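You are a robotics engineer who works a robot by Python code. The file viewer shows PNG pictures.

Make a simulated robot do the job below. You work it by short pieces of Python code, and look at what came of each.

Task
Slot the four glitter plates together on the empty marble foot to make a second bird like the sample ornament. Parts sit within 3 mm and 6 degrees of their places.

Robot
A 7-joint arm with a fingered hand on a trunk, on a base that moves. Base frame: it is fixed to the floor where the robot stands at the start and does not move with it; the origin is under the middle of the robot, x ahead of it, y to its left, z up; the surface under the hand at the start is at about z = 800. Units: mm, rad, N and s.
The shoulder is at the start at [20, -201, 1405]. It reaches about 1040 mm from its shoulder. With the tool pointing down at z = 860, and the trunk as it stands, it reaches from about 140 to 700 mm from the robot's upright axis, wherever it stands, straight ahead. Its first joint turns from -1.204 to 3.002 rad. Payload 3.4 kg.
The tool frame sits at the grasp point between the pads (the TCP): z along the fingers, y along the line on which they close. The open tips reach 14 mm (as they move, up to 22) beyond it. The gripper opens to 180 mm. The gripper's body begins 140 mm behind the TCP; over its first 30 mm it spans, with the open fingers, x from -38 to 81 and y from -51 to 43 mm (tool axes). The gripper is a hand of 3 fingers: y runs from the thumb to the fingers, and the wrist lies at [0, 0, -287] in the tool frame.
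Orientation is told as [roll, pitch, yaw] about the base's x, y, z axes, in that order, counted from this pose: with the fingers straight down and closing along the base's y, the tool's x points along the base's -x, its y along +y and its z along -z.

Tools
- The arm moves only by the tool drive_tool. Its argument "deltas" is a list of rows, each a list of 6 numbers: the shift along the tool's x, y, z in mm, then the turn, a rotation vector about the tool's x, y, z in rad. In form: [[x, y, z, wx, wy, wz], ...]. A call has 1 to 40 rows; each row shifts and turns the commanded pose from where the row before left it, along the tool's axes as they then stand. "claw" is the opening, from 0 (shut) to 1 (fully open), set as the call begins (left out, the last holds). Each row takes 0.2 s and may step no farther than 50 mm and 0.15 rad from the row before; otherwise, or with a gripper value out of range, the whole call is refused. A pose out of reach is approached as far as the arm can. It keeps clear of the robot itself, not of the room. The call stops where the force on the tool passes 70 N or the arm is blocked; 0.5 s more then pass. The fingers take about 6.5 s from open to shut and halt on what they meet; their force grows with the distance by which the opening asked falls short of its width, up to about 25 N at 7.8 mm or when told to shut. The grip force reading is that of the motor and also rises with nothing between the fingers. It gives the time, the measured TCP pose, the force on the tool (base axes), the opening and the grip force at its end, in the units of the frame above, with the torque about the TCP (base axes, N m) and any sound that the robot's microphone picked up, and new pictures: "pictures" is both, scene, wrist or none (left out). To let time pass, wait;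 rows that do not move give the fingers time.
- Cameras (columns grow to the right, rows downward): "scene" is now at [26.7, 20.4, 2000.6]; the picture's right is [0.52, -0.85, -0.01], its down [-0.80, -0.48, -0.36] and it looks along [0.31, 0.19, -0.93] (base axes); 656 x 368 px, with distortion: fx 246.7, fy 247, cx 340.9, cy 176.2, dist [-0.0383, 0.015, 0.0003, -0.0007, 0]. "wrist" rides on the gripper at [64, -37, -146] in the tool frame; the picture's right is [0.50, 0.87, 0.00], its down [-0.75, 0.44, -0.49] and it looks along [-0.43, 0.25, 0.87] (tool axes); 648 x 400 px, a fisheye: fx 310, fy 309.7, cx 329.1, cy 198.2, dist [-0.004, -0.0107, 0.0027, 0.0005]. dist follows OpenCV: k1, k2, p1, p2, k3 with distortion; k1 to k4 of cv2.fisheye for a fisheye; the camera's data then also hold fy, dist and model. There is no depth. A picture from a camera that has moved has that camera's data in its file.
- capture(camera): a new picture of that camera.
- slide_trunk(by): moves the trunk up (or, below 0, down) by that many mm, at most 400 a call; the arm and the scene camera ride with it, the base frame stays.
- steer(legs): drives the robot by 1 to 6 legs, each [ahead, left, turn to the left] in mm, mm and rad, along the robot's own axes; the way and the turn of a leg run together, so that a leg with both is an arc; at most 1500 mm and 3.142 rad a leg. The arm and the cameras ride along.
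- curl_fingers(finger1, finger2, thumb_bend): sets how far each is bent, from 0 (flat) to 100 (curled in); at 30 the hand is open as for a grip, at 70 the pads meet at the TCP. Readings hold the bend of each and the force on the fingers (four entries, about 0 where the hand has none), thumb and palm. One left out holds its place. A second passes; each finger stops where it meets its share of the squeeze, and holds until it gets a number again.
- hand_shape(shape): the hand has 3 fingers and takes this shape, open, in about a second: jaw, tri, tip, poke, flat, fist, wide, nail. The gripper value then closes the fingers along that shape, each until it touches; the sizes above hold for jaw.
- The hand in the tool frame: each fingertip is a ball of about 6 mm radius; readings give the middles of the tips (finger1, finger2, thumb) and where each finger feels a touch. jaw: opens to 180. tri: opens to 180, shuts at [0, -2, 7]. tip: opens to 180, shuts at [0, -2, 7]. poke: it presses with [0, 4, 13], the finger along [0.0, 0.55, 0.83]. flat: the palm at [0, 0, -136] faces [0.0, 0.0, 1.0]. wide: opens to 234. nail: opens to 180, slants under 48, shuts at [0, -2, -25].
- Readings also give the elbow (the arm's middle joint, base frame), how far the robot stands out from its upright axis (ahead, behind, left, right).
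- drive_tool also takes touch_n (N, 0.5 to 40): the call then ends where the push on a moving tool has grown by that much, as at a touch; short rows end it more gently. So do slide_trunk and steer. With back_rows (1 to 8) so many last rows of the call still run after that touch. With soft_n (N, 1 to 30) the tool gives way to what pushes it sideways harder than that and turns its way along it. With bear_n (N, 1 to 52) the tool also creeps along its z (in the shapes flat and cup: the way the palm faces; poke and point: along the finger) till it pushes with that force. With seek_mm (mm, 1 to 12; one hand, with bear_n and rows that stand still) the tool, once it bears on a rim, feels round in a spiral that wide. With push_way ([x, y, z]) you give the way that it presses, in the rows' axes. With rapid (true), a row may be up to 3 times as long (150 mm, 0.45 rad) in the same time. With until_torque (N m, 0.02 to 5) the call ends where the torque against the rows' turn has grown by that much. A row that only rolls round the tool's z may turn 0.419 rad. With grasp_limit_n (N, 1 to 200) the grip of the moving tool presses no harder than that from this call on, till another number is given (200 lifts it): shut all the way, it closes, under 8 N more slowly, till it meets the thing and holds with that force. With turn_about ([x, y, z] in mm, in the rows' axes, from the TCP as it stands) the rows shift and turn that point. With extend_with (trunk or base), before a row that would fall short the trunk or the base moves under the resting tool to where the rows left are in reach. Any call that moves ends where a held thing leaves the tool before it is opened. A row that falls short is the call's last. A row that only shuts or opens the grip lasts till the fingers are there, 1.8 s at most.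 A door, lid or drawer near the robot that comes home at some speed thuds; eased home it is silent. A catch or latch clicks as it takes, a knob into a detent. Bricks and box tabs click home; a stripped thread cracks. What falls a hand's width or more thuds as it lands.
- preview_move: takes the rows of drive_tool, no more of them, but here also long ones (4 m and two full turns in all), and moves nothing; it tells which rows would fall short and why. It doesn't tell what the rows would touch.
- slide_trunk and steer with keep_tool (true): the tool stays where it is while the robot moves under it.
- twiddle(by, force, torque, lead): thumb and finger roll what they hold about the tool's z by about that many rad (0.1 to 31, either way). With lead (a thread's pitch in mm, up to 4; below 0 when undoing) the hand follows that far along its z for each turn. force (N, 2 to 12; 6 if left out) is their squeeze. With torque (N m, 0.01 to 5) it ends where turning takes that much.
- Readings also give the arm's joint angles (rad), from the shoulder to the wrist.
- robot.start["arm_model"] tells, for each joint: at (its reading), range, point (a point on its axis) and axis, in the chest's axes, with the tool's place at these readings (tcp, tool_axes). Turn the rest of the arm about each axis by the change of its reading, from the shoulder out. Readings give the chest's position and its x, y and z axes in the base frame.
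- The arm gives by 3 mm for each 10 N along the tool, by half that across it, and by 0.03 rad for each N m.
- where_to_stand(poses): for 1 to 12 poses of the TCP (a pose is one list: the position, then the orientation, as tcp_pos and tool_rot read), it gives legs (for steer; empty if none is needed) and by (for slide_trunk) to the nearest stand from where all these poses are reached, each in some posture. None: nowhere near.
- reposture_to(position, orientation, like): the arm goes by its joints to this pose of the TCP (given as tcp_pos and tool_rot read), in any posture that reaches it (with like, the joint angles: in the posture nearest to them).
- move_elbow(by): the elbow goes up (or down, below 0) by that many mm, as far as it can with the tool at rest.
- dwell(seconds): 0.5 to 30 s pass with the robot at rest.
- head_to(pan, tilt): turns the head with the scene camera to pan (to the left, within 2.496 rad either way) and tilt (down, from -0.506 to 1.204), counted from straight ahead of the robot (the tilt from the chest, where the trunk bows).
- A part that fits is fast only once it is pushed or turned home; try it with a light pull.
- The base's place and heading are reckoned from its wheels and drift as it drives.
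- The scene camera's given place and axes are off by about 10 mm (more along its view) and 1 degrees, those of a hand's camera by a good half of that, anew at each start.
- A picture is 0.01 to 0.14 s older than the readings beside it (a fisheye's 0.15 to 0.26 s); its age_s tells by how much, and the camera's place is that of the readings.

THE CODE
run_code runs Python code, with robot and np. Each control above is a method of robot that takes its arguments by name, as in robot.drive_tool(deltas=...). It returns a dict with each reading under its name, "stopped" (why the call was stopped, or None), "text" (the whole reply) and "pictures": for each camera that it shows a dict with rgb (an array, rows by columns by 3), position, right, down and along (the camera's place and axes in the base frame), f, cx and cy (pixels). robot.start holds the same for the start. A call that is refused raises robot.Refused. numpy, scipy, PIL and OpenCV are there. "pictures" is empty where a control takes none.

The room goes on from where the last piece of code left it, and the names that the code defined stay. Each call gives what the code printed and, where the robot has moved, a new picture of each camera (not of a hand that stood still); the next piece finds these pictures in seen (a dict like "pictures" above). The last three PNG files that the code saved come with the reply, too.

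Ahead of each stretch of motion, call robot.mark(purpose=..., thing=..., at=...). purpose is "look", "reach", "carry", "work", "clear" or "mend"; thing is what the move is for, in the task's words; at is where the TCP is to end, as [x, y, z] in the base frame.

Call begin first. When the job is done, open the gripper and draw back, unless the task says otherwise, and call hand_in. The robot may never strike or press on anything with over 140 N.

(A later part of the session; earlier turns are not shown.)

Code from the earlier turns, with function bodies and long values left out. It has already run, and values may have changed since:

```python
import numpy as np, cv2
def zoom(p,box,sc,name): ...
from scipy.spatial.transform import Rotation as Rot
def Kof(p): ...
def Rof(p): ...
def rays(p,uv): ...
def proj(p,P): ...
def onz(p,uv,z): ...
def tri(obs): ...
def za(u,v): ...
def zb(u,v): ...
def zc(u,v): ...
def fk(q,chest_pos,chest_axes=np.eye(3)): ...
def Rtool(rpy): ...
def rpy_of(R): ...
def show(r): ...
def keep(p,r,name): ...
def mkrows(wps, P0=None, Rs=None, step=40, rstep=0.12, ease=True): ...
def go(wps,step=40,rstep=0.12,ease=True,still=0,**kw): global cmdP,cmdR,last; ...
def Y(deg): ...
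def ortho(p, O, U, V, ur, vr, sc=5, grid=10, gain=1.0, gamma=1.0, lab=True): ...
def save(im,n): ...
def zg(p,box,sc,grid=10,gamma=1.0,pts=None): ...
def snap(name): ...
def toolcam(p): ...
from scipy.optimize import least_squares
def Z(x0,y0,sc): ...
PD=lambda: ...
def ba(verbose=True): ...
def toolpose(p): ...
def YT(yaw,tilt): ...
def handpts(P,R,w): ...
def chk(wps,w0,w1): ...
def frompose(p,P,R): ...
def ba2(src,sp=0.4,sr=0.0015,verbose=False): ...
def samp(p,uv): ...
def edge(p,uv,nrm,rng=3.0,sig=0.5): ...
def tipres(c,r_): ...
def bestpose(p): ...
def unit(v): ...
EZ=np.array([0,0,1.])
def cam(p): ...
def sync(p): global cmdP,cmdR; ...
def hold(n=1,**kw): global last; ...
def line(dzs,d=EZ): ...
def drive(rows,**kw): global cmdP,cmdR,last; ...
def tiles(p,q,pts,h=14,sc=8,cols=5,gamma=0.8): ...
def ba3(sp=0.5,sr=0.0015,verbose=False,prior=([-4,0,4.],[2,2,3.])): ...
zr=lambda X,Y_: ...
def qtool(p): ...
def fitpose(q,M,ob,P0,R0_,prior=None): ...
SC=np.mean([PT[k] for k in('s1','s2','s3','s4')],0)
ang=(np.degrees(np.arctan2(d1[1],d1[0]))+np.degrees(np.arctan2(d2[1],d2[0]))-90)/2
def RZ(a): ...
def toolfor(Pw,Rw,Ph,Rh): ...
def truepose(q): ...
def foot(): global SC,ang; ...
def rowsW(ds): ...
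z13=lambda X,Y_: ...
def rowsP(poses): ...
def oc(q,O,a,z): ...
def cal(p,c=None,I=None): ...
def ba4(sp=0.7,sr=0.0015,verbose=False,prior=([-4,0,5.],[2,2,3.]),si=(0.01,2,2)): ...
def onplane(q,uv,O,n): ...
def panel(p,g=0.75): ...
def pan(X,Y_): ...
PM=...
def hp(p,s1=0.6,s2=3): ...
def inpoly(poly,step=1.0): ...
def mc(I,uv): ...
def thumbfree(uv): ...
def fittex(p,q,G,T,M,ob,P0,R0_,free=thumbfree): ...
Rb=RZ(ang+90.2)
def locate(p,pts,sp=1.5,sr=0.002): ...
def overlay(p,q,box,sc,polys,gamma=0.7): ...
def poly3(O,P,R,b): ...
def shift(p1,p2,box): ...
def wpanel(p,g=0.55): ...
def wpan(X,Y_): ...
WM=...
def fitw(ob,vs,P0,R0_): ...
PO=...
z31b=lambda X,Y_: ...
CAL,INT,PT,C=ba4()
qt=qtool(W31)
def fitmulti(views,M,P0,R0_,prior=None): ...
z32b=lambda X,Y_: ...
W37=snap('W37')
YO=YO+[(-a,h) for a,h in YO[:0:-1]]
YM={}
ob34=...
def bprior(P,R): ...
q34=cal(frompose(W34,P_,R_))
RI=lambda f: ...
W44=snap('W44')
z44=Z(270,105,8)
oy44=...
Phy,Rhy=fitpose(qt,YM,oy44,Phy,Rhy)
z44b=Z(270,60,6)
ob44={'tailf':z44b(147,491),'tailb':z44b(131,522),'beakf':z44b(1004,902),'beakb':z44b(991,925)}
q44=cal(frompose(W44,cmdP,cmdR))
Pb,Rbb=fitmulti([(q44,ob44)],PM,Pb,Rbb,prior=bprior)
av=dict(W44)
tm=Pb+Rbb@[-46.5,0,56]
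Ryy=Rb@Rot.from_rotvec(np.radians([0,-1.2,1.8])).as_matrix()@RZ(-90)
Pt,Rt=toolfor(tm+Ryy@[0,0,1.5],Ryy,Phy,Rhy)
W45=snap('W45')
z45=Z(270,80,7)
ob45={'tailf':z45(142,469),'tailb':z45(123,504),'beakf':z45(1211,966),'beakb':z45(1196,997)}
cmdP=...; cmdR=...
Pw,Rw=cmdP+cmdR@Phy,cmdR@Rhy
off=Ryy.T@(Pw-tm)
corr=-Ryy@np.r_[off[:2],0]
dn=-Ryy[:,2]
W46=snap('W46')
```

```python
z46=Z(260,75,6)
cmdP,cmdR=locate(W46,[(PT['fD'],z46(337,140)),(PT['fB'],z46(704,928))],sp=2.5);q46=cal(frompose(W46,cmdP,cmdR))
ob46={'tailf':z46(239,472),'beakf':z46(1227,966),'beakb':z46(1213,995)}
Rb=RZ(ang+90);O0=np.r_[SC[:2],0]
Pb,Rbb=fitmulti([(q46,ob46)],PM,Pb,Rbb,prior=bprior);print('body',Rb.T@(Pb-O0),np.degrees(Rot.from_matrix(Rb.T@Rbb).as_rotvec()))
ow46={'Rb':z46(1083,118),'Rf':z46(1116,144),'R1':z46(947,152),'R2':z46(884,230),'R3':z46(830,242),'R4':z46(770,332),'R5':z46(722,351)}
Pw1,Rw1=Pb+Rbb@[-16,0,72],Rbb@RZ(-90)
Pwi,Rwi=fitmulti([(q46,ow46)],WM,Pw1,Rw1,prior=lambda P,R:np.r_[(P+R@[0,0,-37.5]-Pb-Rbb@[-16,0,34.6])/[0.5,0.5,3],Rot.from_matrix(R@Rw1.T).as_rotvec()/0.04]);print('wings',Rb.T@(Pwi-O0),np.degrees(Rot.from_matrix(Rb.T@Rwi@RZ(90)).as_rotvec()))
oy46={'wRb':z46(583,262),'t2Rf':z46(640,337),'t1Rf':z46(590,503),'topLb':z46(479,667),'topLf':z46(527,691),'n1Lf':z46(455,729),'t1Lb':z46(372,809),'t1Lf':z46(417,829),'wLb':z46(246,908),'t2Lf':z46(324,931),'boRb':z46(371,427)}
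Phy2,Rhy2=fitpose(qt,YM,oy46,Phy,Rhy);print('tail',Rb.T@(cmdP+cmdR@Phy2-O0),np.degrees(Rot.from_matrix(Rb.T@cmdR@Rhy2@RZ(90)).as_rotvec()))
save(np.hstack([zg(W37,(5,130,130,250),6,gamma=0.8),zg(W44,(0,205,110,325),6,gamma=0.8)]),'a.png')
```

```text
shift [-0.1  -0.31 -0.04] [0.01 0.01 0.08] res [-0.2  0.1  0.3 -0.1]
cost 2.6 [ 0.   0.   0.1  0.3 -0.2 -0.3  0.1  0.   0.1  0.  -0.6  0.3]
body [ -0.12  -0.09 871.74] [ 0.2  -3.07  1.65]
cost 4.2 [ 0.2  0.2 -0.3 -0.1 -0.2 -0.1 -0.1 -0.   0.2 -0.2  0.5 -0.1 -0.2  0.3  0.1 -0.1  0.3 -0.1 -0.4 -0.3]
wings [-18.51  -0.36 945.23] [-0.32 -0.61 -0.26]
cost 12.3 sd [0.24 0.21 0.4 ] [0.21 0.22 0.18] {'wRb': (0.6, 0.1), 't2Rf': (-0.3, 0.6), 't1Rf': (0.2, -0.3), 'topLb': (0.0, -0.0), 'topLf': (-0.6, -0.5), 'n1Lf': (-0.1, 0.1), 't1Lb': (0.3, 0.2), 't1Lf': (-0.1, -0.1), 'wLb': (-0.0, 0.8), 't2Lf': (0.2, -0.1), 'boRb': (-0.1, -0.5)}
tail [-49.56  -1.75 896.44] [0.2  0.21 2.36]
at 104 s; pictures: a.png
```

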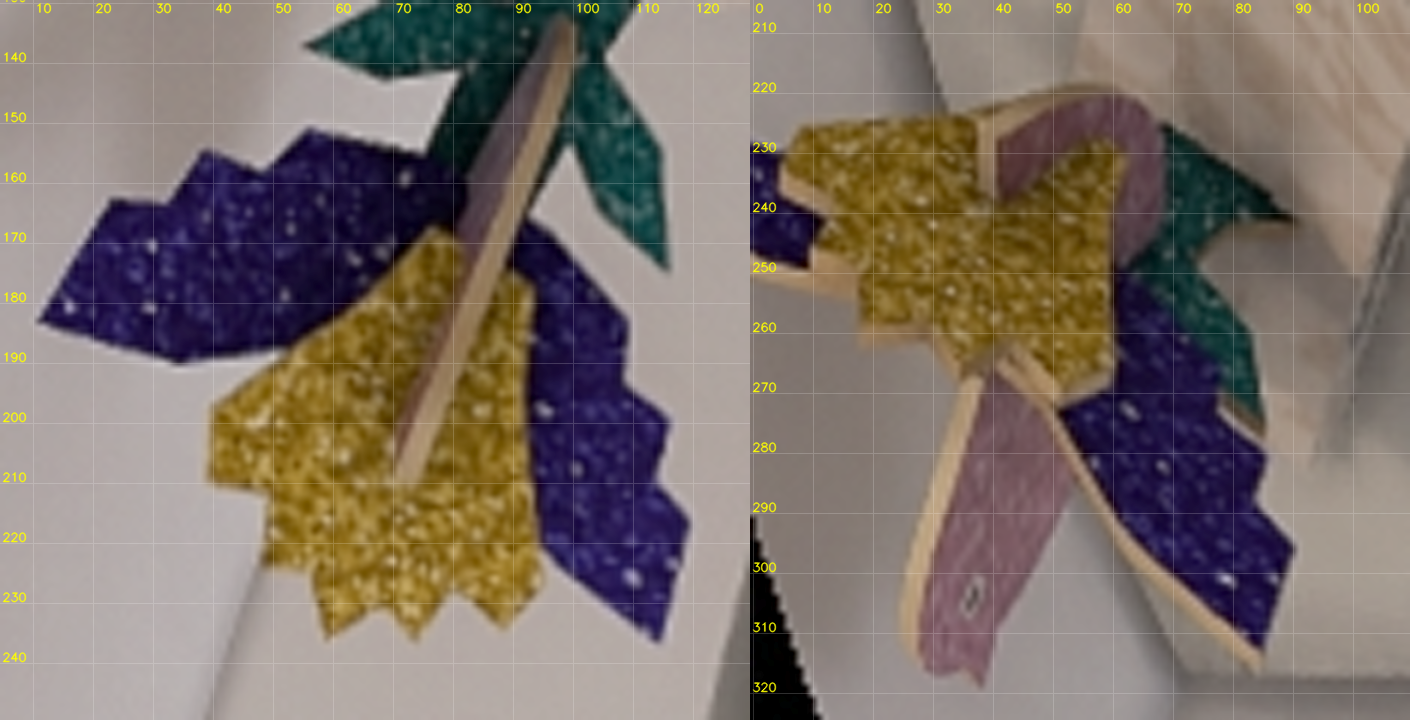

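```python
P=cmdP.copy();R=cmdR.copy()
poses=[(P+Rb@np.array([11,1.75,4.5])*f,RZ(-2.2*f)@R) for f in np.linspace(0,1,8)[1:]]
robot.mark(purpose='work',thing='yellow glitter plate',at=[float(x) for x in poses[-1][0]])
r=drive(rowsP(poses),touch_n=1.0)
W47=snap('W47'); print(bestpose(W47)[0],Rb.T@(bestpose(W47)[0]-P))
save(zg(W47,(260,75,480,255),6,gamma=0.9),'a.png')
```

```text
{'stopped': "stopped in row 7: the force on the tool changed by as much as was asked; the commanded pose now lies on the row's line, as far along as the tool got", 't': 106.9, 'tcp_pos': [450.4, 110.4, 951.7], 'tool_rot': [0.089, 0.279, 1.018], 'force': [0.6, 0.4, 0.5], 'torque': [-0.01, 0.0, 0.05], 'grip_width': 2.6, 'finger_force': 6.7, 'finger forces': [3.2, 3.1, 0.0, 0.0, 7.2, 0.0], 'fingertips': [[11.3, 6.3, 7.3], [-10.9, 5.7, 8.5], [-0.2, -6.7, 7.6]], 'joint angles': [1.285, 0.072, -1.744, 1.864, 1.501, -1.606, -0.75], 'chest position': [125.2, -3.2, 1405.2]}
{'touch': [[11.3, 2.8, 7.0], [-11.4, 2.4, 7.4], [0.1, -2.0, 7.7]], "joints allow a turn about the tool's z of": [3.84, -2.094], 'stopped in row 7': "the force on the tool changed by as much as was asked; the commanded pose now lies on the row's line, as far along as the tool got"}
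[450.47 111.47 951.91] [10.9   2.2   3.09]
at 107 s; pictures: scene, wrist, a.png
```

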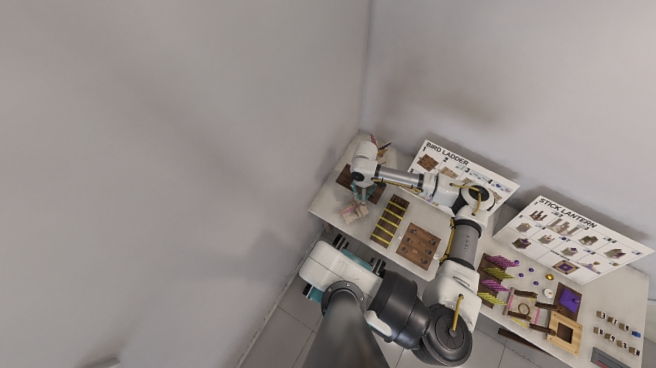

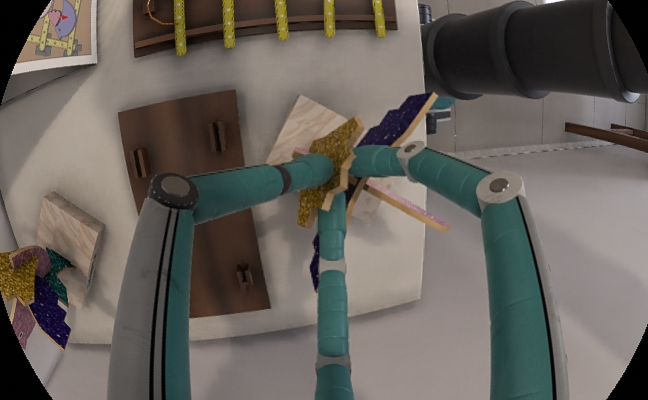

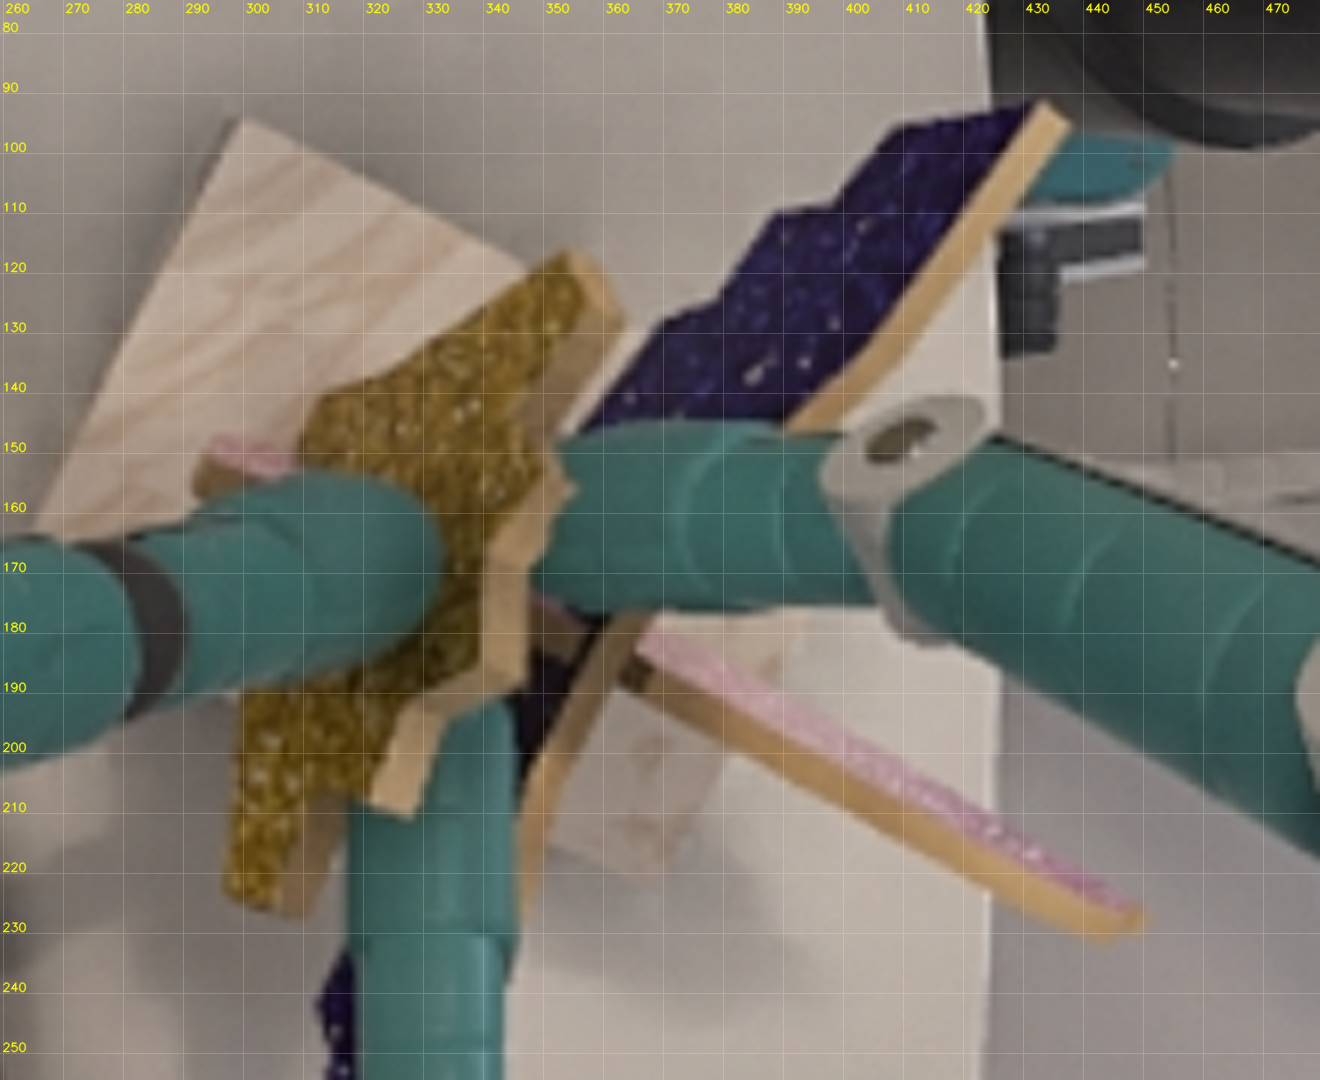

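```python
sync(W47)
P=cmdP.copy();R=cmdR.copy();hd=Rb[:,0]
dv=Rot.from_matrix(R.T@YT(62,0)).as_rotvec()
poses=[(P+hd*d+EZ*z+[0,-y,0],R@Rot.from_rotvec(dv*f).as_matrix()) for d,z,y,f in[(0,0,0,0)]*4+[(0,0.5,0,0),(0,3,0,0),(0,12,0,0),(-1,28,0,0.1),(-3,44,6,0.4),(-6,54,20,0.75),(-8,58,32,1)]]
robot.mark(purpose='clear',thing='yellow glitter plate',at=[float(x) for x in poses[-1][0]])
r=drive(rowsP(poses),claw=0.5)
W48=snap('W48'); print(sync(W48))
save(zg(W48,(250,70,470,280),6,gamma=0.85),'a.png')
```

```text
{'stopped': None, 't': 111.1, 'tcp_pos': [457.3, 75.3, 1012.5], 'tool_rot': [0.0, -0.002, 1.088], 'force': [0.7, 0.5, 0.3], 'torque': [-0.01, 0.0, 0.0], 'grip_width': 90.3, 'finger_force': 0.1, 'finger forces': [0.0, 0.0, 0.0, 0.0, 0.1, 0.0], 'fingertips': [[44.8, 25.9, 6.6], [-44.5, 25.4, 6.7], [-0.4, -51.4, 6.7]], 'joint angles': [1.356, 0.304, -1.723, 2.269, 1.272, -1.543, -0.672], 'chest position': [125.0, -4.0, 1403.9]}
{"joints allow a turn about the tool's z of": [3.84, -2.443]}
(array([ 457.34,   76.04, 1011.53]), array([-0.04, -0.11, 62.28]))
at 111 s; pictures: scene, wrist, a.png
```

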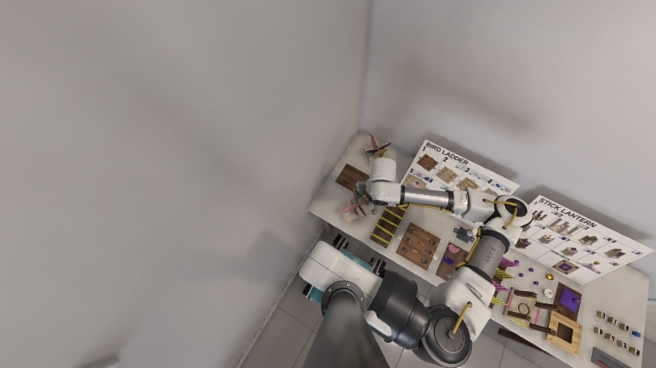

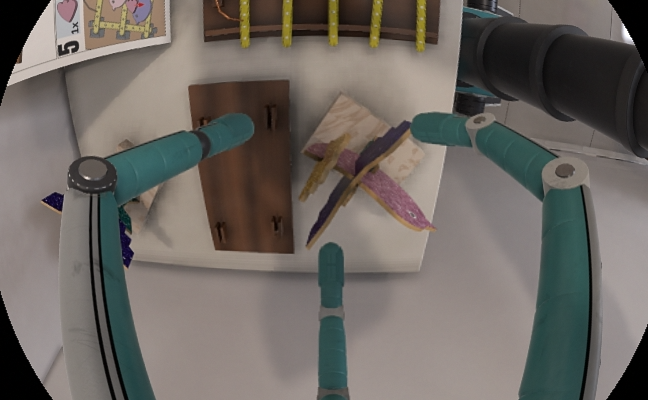

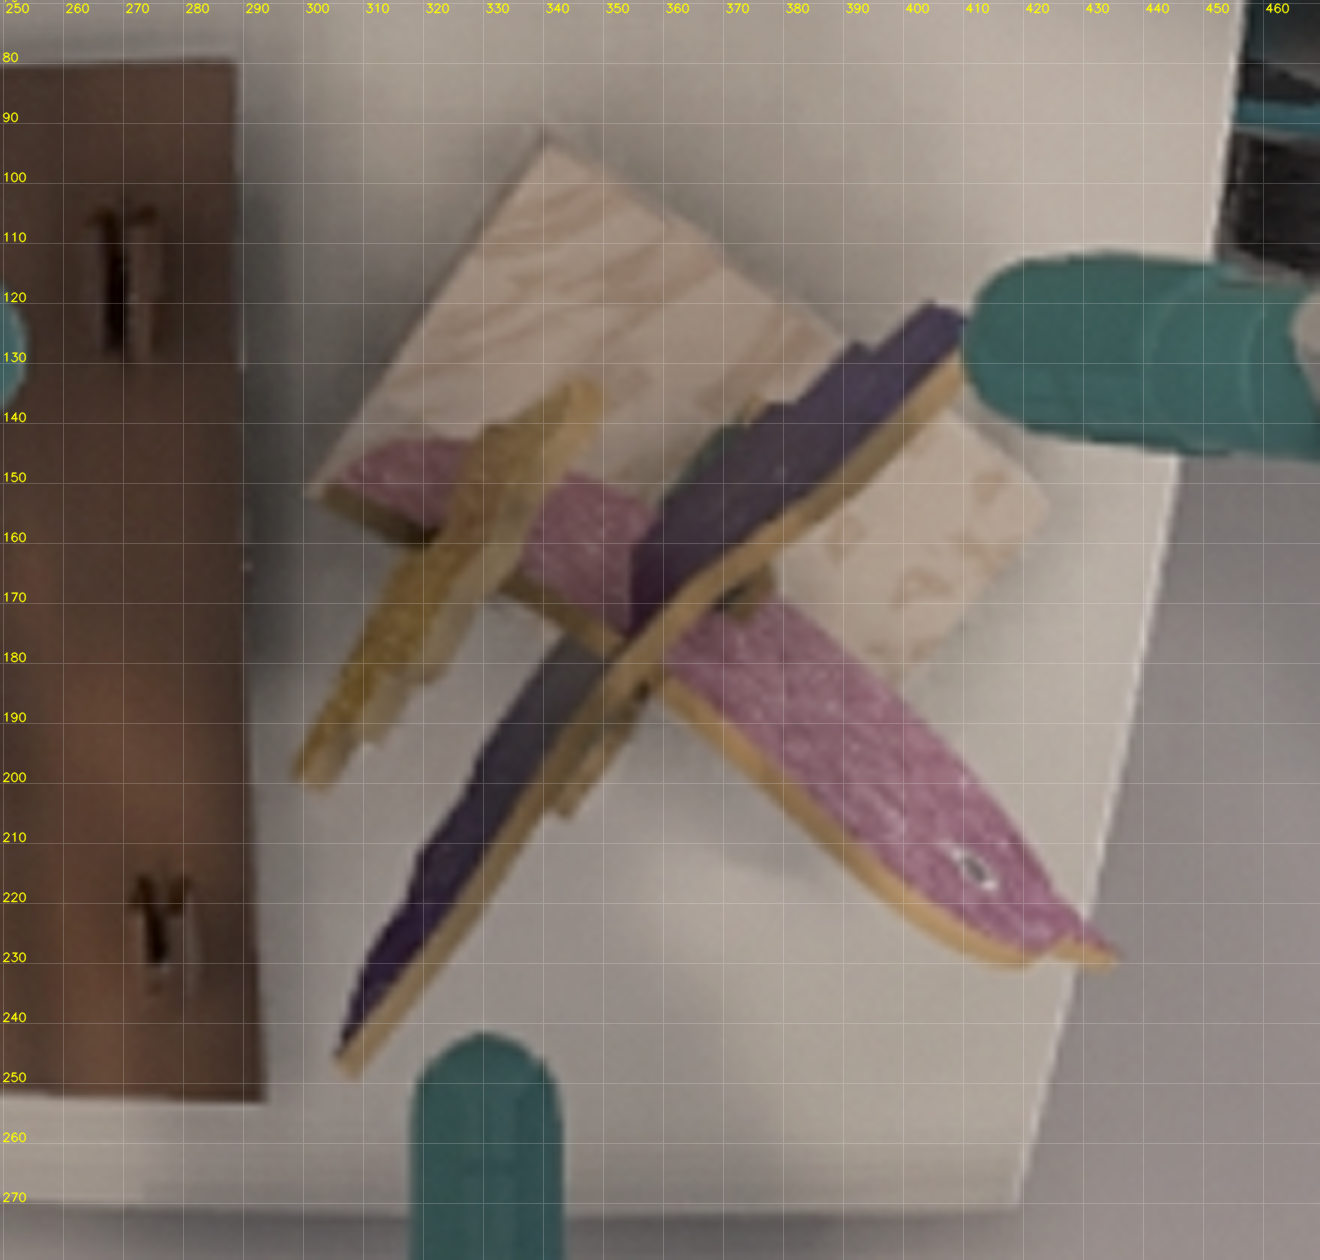

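```python
robot.mark(purpose='clear',thing='second bird',at=[520,-5,1000])
r=go([([520,-5,1000],YT(66,28))],step=20,rstep=0.1,claw=1.0)
W49=snap('W49'); print(sync(W49))
u,v=np.round(proj(cam(W49),[415,132,890])[0]).astype(int);bx=(u-95,max(v-100,0),u+95,max(v-100,0)+190);print(bx)
save(zg(W49,bx,7,gamma=0.8),'a.png')
```

```text
{'stopped': None, 't': 113.1, 'tcp_pos': [521.6, -6.5, 998.4], 'tool_rot': [-0.003, -0.482, 1.15], 'force': [0.0, 0.2, -0.4], 'torque': [0.01, 0.0, -0.02], 'grip_width': 180.1, 'finger_force': 0.1, 'finger forces': [0.0, 0.1, 0.0, 0.1, 0.0, 0.0], 'fingertips': [[82.5, 48.6, 7.9], [-83.6, 47.4, 7.7], [-0.4, -97.6, 8.7]], 'joint angles': [1.18, 0.885, -1.765, 2.445, 0.778, -1.037, -1.025], 'chest position': [125.3, -6.0, 1403.9]}
{"joints allow a turn about the tool's z of": [5.061, -2.443]}
(array([520.45,  -6.32, 998.75]), array([ -0.16, -27.63,  65.91]))
(np.int64(346), np.int64(105), np.int64(536), np.int64(295))
at 113 s; pictures: scene, wrist, a.png
```

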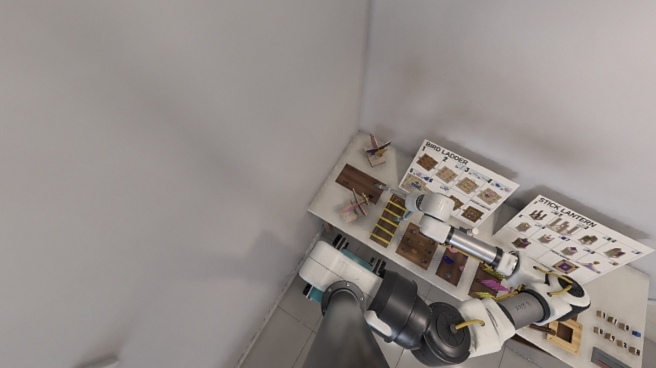

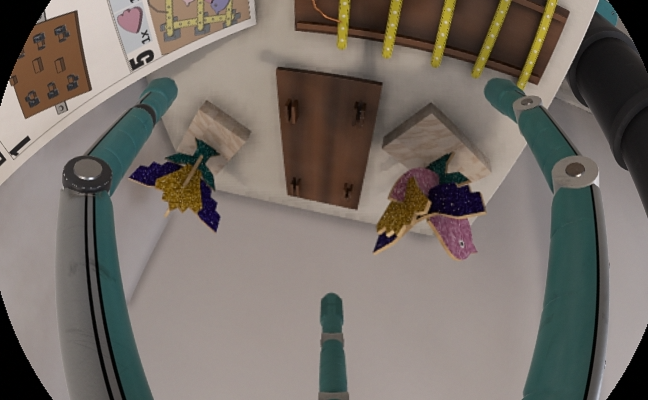

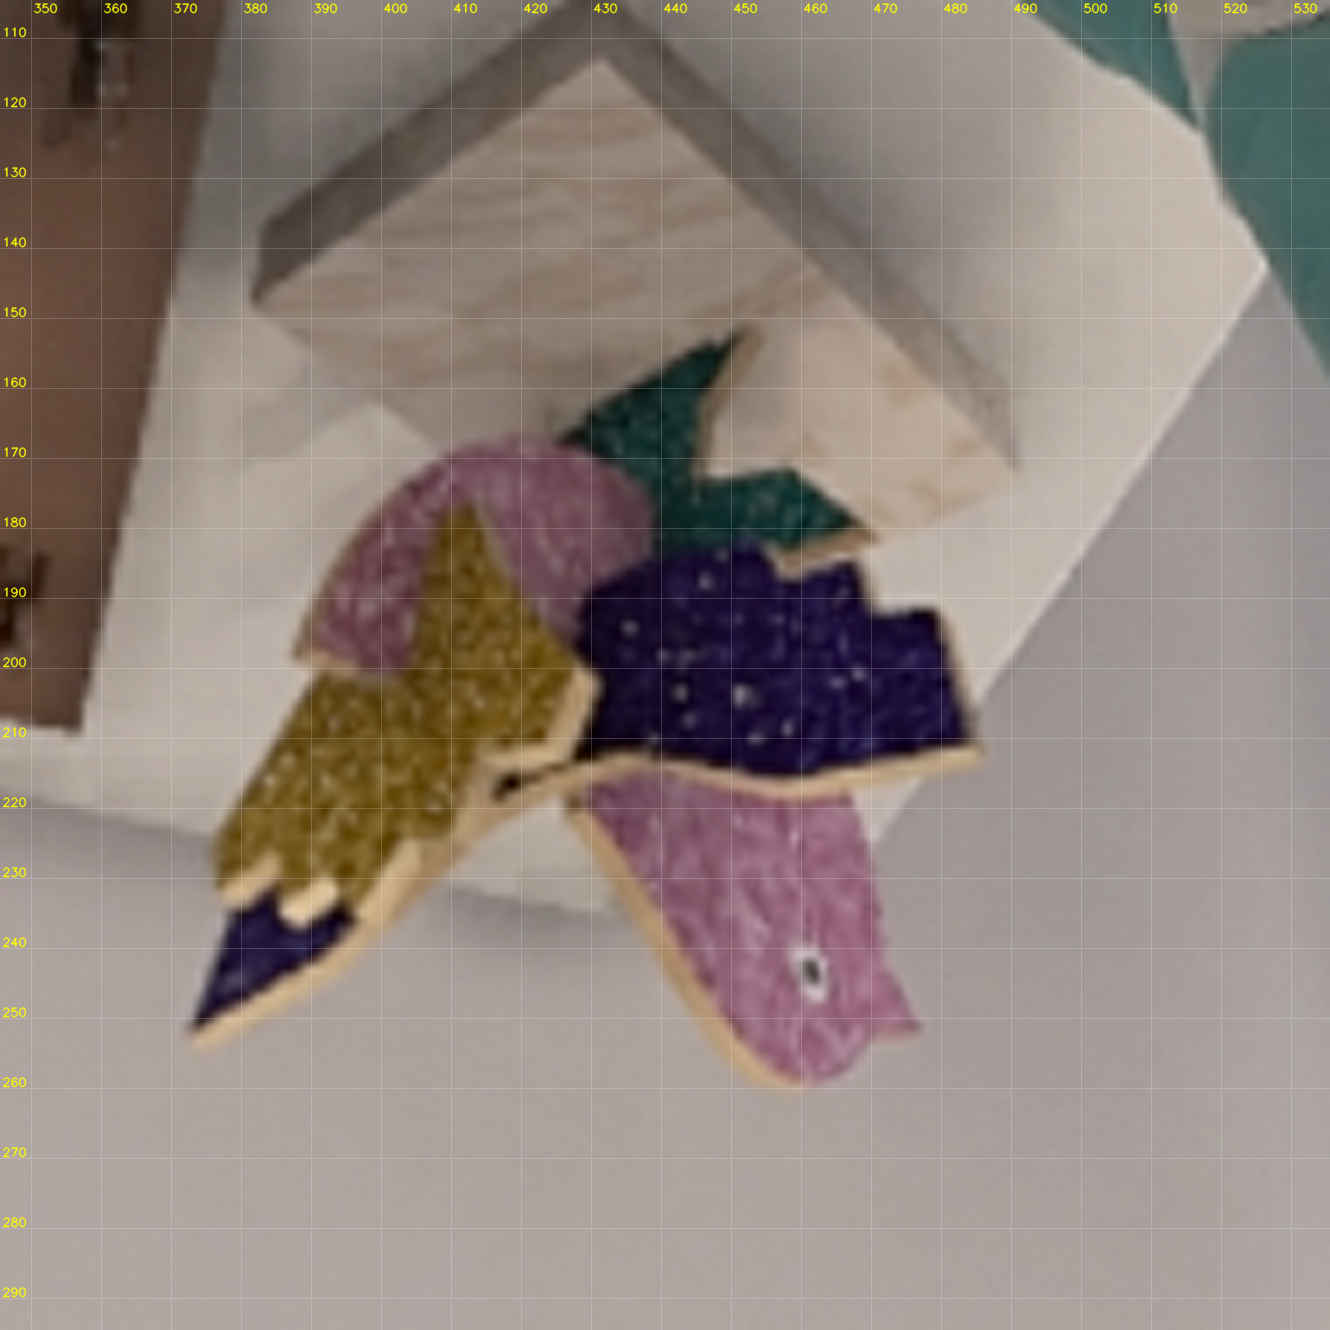

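```python
from PIL import Image
r1=robot.capture(camera='scene'); r2=robot.capture(camera='wrist')
ps=r1['pictures']['scene']; pw=r2['pictures']['wrist']
Image.fromarray(ps['rgb']).resize((1312,736),Image.LANCZOS).save('/tmp/fin_s.png')
Image.fromarray(pw['rgb']).resize((1296,800),Image.LANCZOS).save('/tmp/fin_w.png')
print(r2['text'])
for n in ['PM','WM','YM','TM','PT','Rb','O0']:
    print(n, globals().get(n))
```

```text
taken
PM {'tailb': (-65.4, -2, 63.7), 'tailf': (-65.4, 2, 63.7), 'beakb': (81.3, -2, 38.9), 'beakf': (81.3, 2, 38.9), 'eyeb': (46.1, -2, 47.5), 'eyef': (46.1, 2, 47.5), 'tsA': (-49.3, -2, 41.4), 'tsB': (-45, -2, 41.4), 'tmHb': (np.float64(-44.49418804613358), np.float64(-1.3973508576748677), np.float64(52.8003560290349)), 'tmHf': (np.float64(-44.89873676550959), np.float64(1.2638712515541317), np.float64(57.40827815116393)), 'tsAf': (-49.3, 2, 41.4), 'tsBf': (-45, 2, 41.4), 'wsb': (-16, -2, 34.6), 'tsb': (-47.1, -2, 41.4)}
WM {'Rb': (-68, -2, 0), 'Rf': (-68, 2, 0), 'Lb': (68, -2, 0), 'Lf': (68, 2, 0), 'R1': (-64, -2, -23.7), 'R2': (-54, -2, -27.7), 'R3': (-52, -2, -38.5), 'R4': (-40, -2, -40), 'R5': (-36, -2, -50.5), 'K': (-40, -2, -6), 'spA': (np.float64(-40.94514972730204), np.float64(-2.00000000000001), np.float64(-13.414275679036063)), 'spB': (np.float64(-36.47664832703942), np.float64(-2.000000000000009), np.float64(-14.926048798050685))}
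YM {'topLb': (0, -2, 66.4), 'topLf': (0, 2, 66.4), 'topRb': (0, -2, 66.4), 'topRf': (0, 2, 66.4), 'n1Lb': (6.8, -2, 57.4), 'n1Lf': (6.8, 2, 57.4), 'n1Rb': (-6.8, -2, 57.4), 'n1Rf': (-6.8, 2, 57.4), 't1Lb': (15, -2, 60.4), 't1Lf': (15, 2, 60.4), 't1Rb': (-15, -2, 60.4), 't1Rf': (-15, 2, 60.4), 'n2Lb': (17.8, -2, 49.6), 'n2Lf': (17.8, 2, 49.6), 'n2Rb': (-17.8, -2, 49.6), 'n2Rf': (-17.8, 2, 49.6), 't2Lb': (28.5, -2, 52.5), 't2Lf': (28.5, 2, 52.5), 't2Rb': (-28.5, -2, 52.5), 't2Rf': (-28.5, 2, 52.5), 'wLb': (33, -2, 42.5), 'wLf': (33, 2, 42.5), 'wRb': (-33, -2, 42.5), 'wRf': (-33, 2, 42.5), 'kLb': (14.5, -2, 13.5), 'kLf': (14.5, 2, 13.5), 'kRb': (-14.5, -2, 13.5), 'kRf': (-14.5, 2, 13.5), 'boLb': (10, -2, 0), 'boLf': (10, 2, 0), 'boRb': (-10, -2, 0), 'boRf': (-10, 2, 0), 'biLb': (4.2, -2, 0), 'biLf': (4.2, 2, 0), 'biRb': (-4.2, -2, 0), 'biRf': (-4.2, 2, 0), 'cLb': (2.2, -2, 4), 'cLf': (2.2, 2, 4), 'cRb': (-2.2, -2, 4), 'cRf': (-2.2, 2, 4), 'sLb': (2.2, -2, 14), 'sLf': (2.2, 2, 14), 'sRb': (-2.2, -2, 14), 'sRf': (-2.2, 2, 14)}
TM {'leafRb': (-44.2, -2, 0), 'leafRf': (-44.2, 2, 0), 'leafLb': (44.2, -2, 0), 'leafLf': (44.2, 2, 0), 'shRb': (-24, -2, -58), 'shRf': (-24, 2, -58), 'shLb': (24, -2, -58), 'pRob': (-12, -2, 6.5), 'pRof': (-12, 2, 6.5), 'pRib': (-4.2, -2, 6.5), 'pRif': (-4.2, 2, 6.5), 'pLib': (4.2, -2, 6.5), 'pLif': (4.2, 2, 6.5), 'pLob': (12, -2, 6.5), 'pLof': (12, 2, 6.5)}
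PT {'fA': array([487.74, 133.93, 822.95]), 'fB': array([385.54, 198.28, 822.22]), 'fD': array([444.62,  66.02, 822.84]), 's1': array([426.37, 143.61, 822.84]), 's2': array([420.56, 147.05, 823.04]), 's3': array([404.03, 121.  , 822.87]), 's4': array([410.15, 117.19, 822.87]), 'rc2': array([501.04, 298.97, 808.82]), 'leafRf': array([599.84, 216.88, 883.04]), 'leafLf': array([598.77, 304.69, 882.83]), 'tailb': array([524.4 , 182.79, 891.08]), 'beakf': array([518.5 , 329.7 , 866.21]), 'wRf': array([602.22,  44.76, 867.33]), 'wLf': array([600.17, 180.98, 866.88]), 'sfA': array([738.73, 121.59, 817.58]), 'sfA0': array([732.17, 120.79, 802.58]), 'sfB': array([669.66, 169.21, 823.02]), 'sfB0': array([671.2 , 170.17, 799.18]), 'sfC': array([741.  , 264.74, 823.63]), 'swL': array([671.16, 218.65, 943.99]), 'swR': array([779.87, 136.99, 943.49]), 'tabc': array([833.57, 343.53, 800.1 ]), 'leafRb': array([603.94, 216.87, 882.82]), 'leafLb': array([602.82, 305.1 , 882.21]), 'tailf': array([520.55, 182.6 , 891.11]), 'fD0': array([444.55,  66.08, 800.98]), 'shRb': array([603.78, 236.49, 825.53]), 'shRf': array([599.6 , 236.91, 824.44]), 'pRob': array([602.98, 248.68, 889.37]), 'pRof': array([599.11, 248.87, 889.21]), 'pRib': array([603.45, 256.48, 889.52]), 'pRif': array([599.54, 256.62, 889.3 ]), 'pLob': array([603.25, 272.53, 889.43]), 'pLof': array([599.05, 272.86, 889.12]), 'fC': array([342.93, 129.9 , 824.49]), 'bslotf': array([520.66, 249.35, 825.68]), 'wslotf': array([519.29, 232.02, 862.44]), 'tslotf': array([518.62, 200.35, 870.63]), 'eyef': array([519.9 , 296.3 , 873.68]), 'eyeb': array([522.99, 294.22, 875.21]), 'beakb': array([522.13, 329.72, 866.11]), 'tsA': array([523.05, 199.73, 864.66]), 'tsB': array([523.52, 203.31, 867.35]), 'tmHb': array([523.55, 203.67, 880.15]), 'tmHf':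 array([520.89, 203.22, 884.78])}
Rb [[-0.85 -0.53  0.  ]
 [ 0.53 -0.85  0.  ]
 [ 0.    0.    1.  ]]
O0 [415.24 132.12   0.  ]
at 113 s; pictures: fin_s.png, fin_w.png
```

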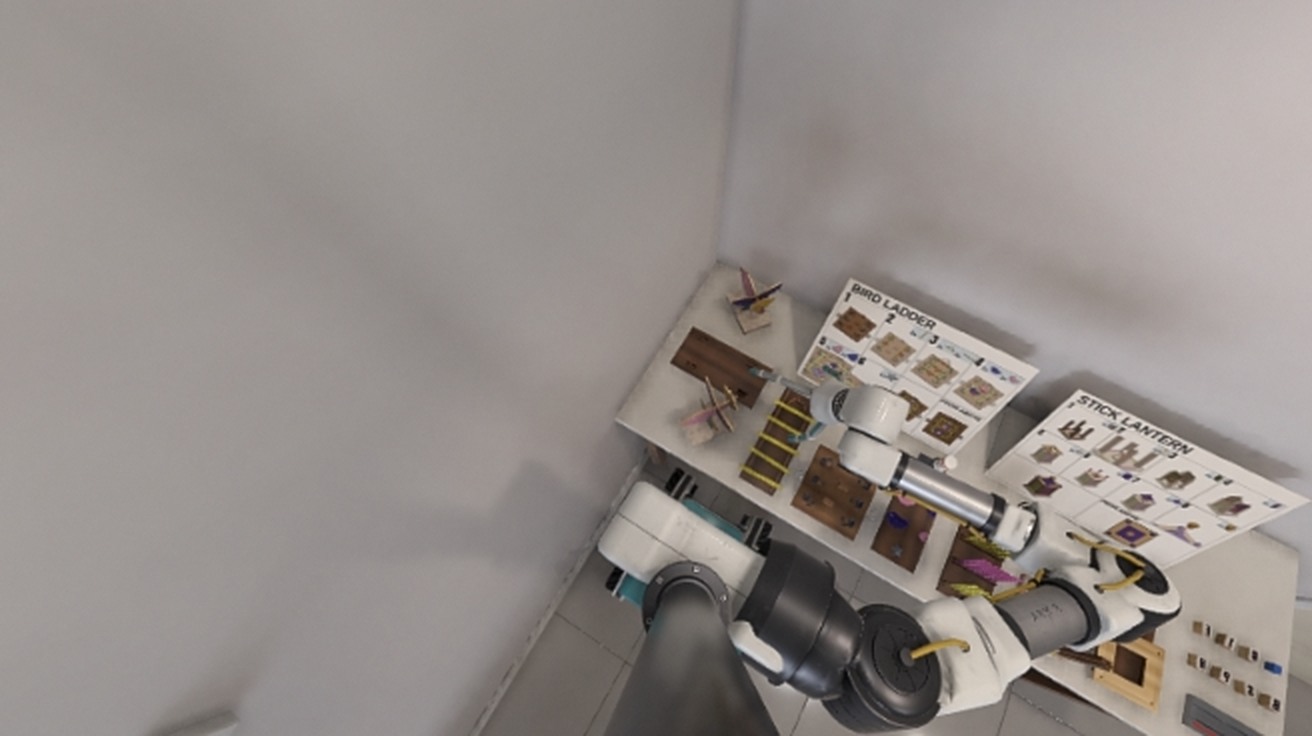

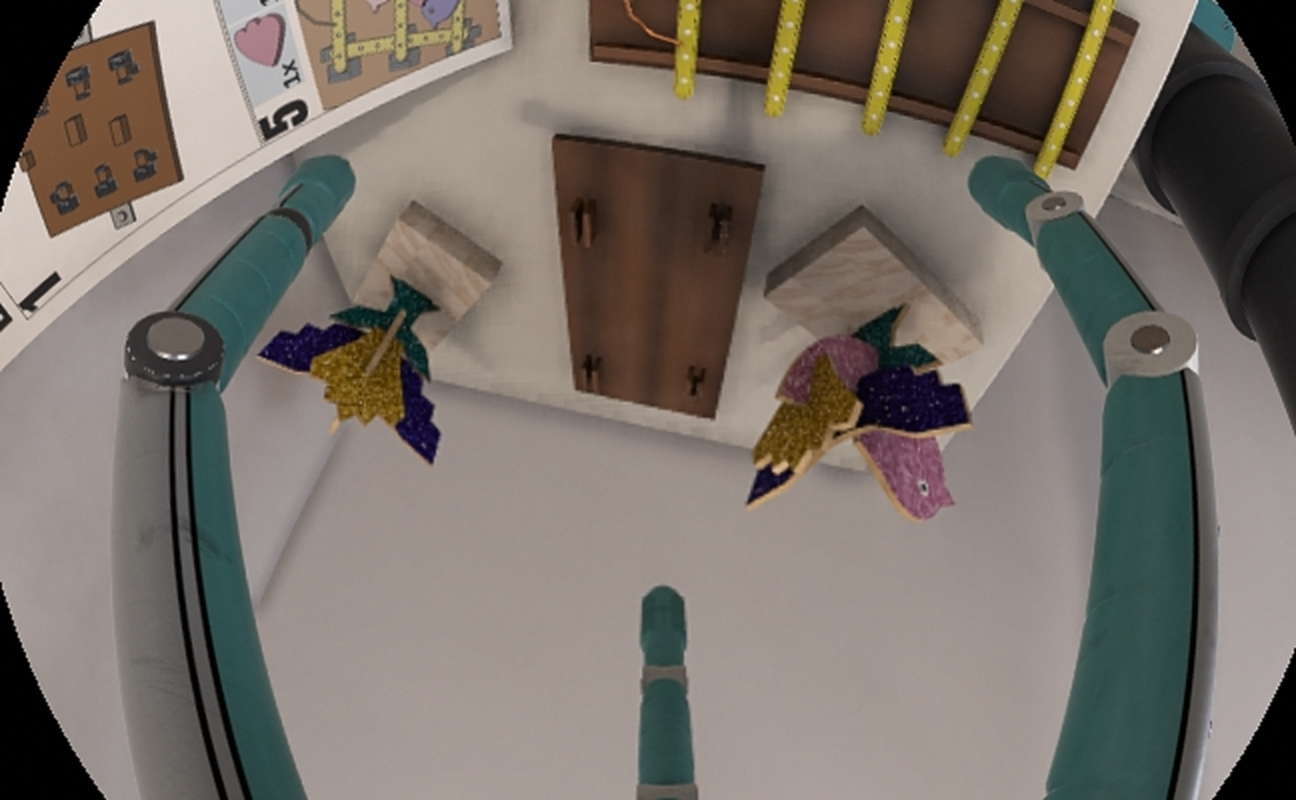

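```python
z8=Z(250,70,6); z9=Z(346,105,7)
o8=dict(fA=z8(306,497),fD=z8(546,146),fC=z8(1052,505),tailf=z8(333,481),tailb=z8(318,505),eyef=z8(974,869),beakf=z8(1122,953),Lb=z8(334,1060),Lf=z8(353,1080),R1=z8(930,301))
o9=dict(fA=z9(250,305),fD=z9(602,57),fC=z9(1020,470),eyef=z9(811,972),beakf=z9(921,1027),tailb=z9(291,657),Rb=z9(972,745),Lb=z9(190,1032),R1=z9(937,609),boRb=z9(466,502),wRb=z9(577,668),t2Rb=z9(546,742),topLb=z9(277,912))
qs=[]
for p,o in [(W48,o8),(W49,o9)]:
    P,R=locate(p,[(PT[k],o[k]) for k in ['fA','fD','fC']])
    qs.append(cal(frompose(p,P,R)))
def tri2(k):
    r=least_squares(lambda X: np.r_[(proj(qs[0],X[None])-o8[k]).ravel(),(proj(qs[1],X[None])-o9[k]).ravel()],np.array([415,132,900.]))
    return r.x,r.fun
for k in ['tailb','eyef','beakf','Lb','R1']:
    X,e=tri2(k); print(k,np.round(X,1),'bird frame',np.round(Rb.T@(X-O0),1),'res',np.round(e,1))
def rep(name,P,R,Rn):
    print(name,'origin in bird frame',np.round(Rb.T@(P-O0),1),'rot off (deg, bird axes)',np.round(np.degrees(Rb.T@Rot.from_matrix(R@Rn.T).as_rotvec()),1))
P,R=fitmulti([(qs[0],{k:o8[k] for k in ['tailf','tailb','eyef','beakf']}),(qs[1],{k:o9[k] for k in ['tailb','eyef','beakf']})],PM,O0+np.array([0,0,872.]),Rb)
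rep('body',P,R,Rb); Pbody,Rbody=P,R
for nm,p,(x0,y0,sc,w,h) in [('a',W48,(250,70,6,200,190)),('b',W49,(346,105,7,160,160))]:
    Image.fromarray(p['rgb'][y0:y0+h,x0:x0+w]).resize((w*sc,h*sc),Image.LANCZOS).save(f'/tmp/fz_{nm}.png')
```

```text
shift [-0.27 -1.46  0.97] [-0.02  0.04 -0.13] res [-0.5 -0.5  0.3  0.   0.1  0.4]
shift [-2.09 -1.26  1.82] [0.01 0.16 0.02] res [ 0.2 -0.4 -0.4 -0.1  0.4  1.2]
tailb [477.2  95.  926.3] bird frame [-72.2  -1.5 926.3] res [ 0.1 -0.  -0.1  0. ]
eyef [379.9 151.4 921.9] bird frame [ 40.1   2.5 921.9] res [-0.  0.  0.  0.]
beakf [349.8 170.8 916.3] bird frame [ 76.    2.1 916.3] res [-0.3  0.1  0.4  0.1]
Lb [474.6 173.4 942.3] bird frame [-28.3 -66.5 942.3] res [-0.  0.  0. -0.]
R1 [398.5  65.8 918.9] bird frame [-21.1  65.1 918.9] res [-0.1  0.   0.1  0. ]
cost 2.0 [ 0.2 -0.  -0.  -0.  -0.2 -0.  -0.1  0.1 -0.2  0.1 -0.1 -0.3  0.5  0.2]
body origin in bird frame [ -0.9   0.9 869.7] rot off (deg, bird axes) [ 0.5 -5.7 -0.2]
at 113 s; pictures: fz_a.png, fz_b.png
```

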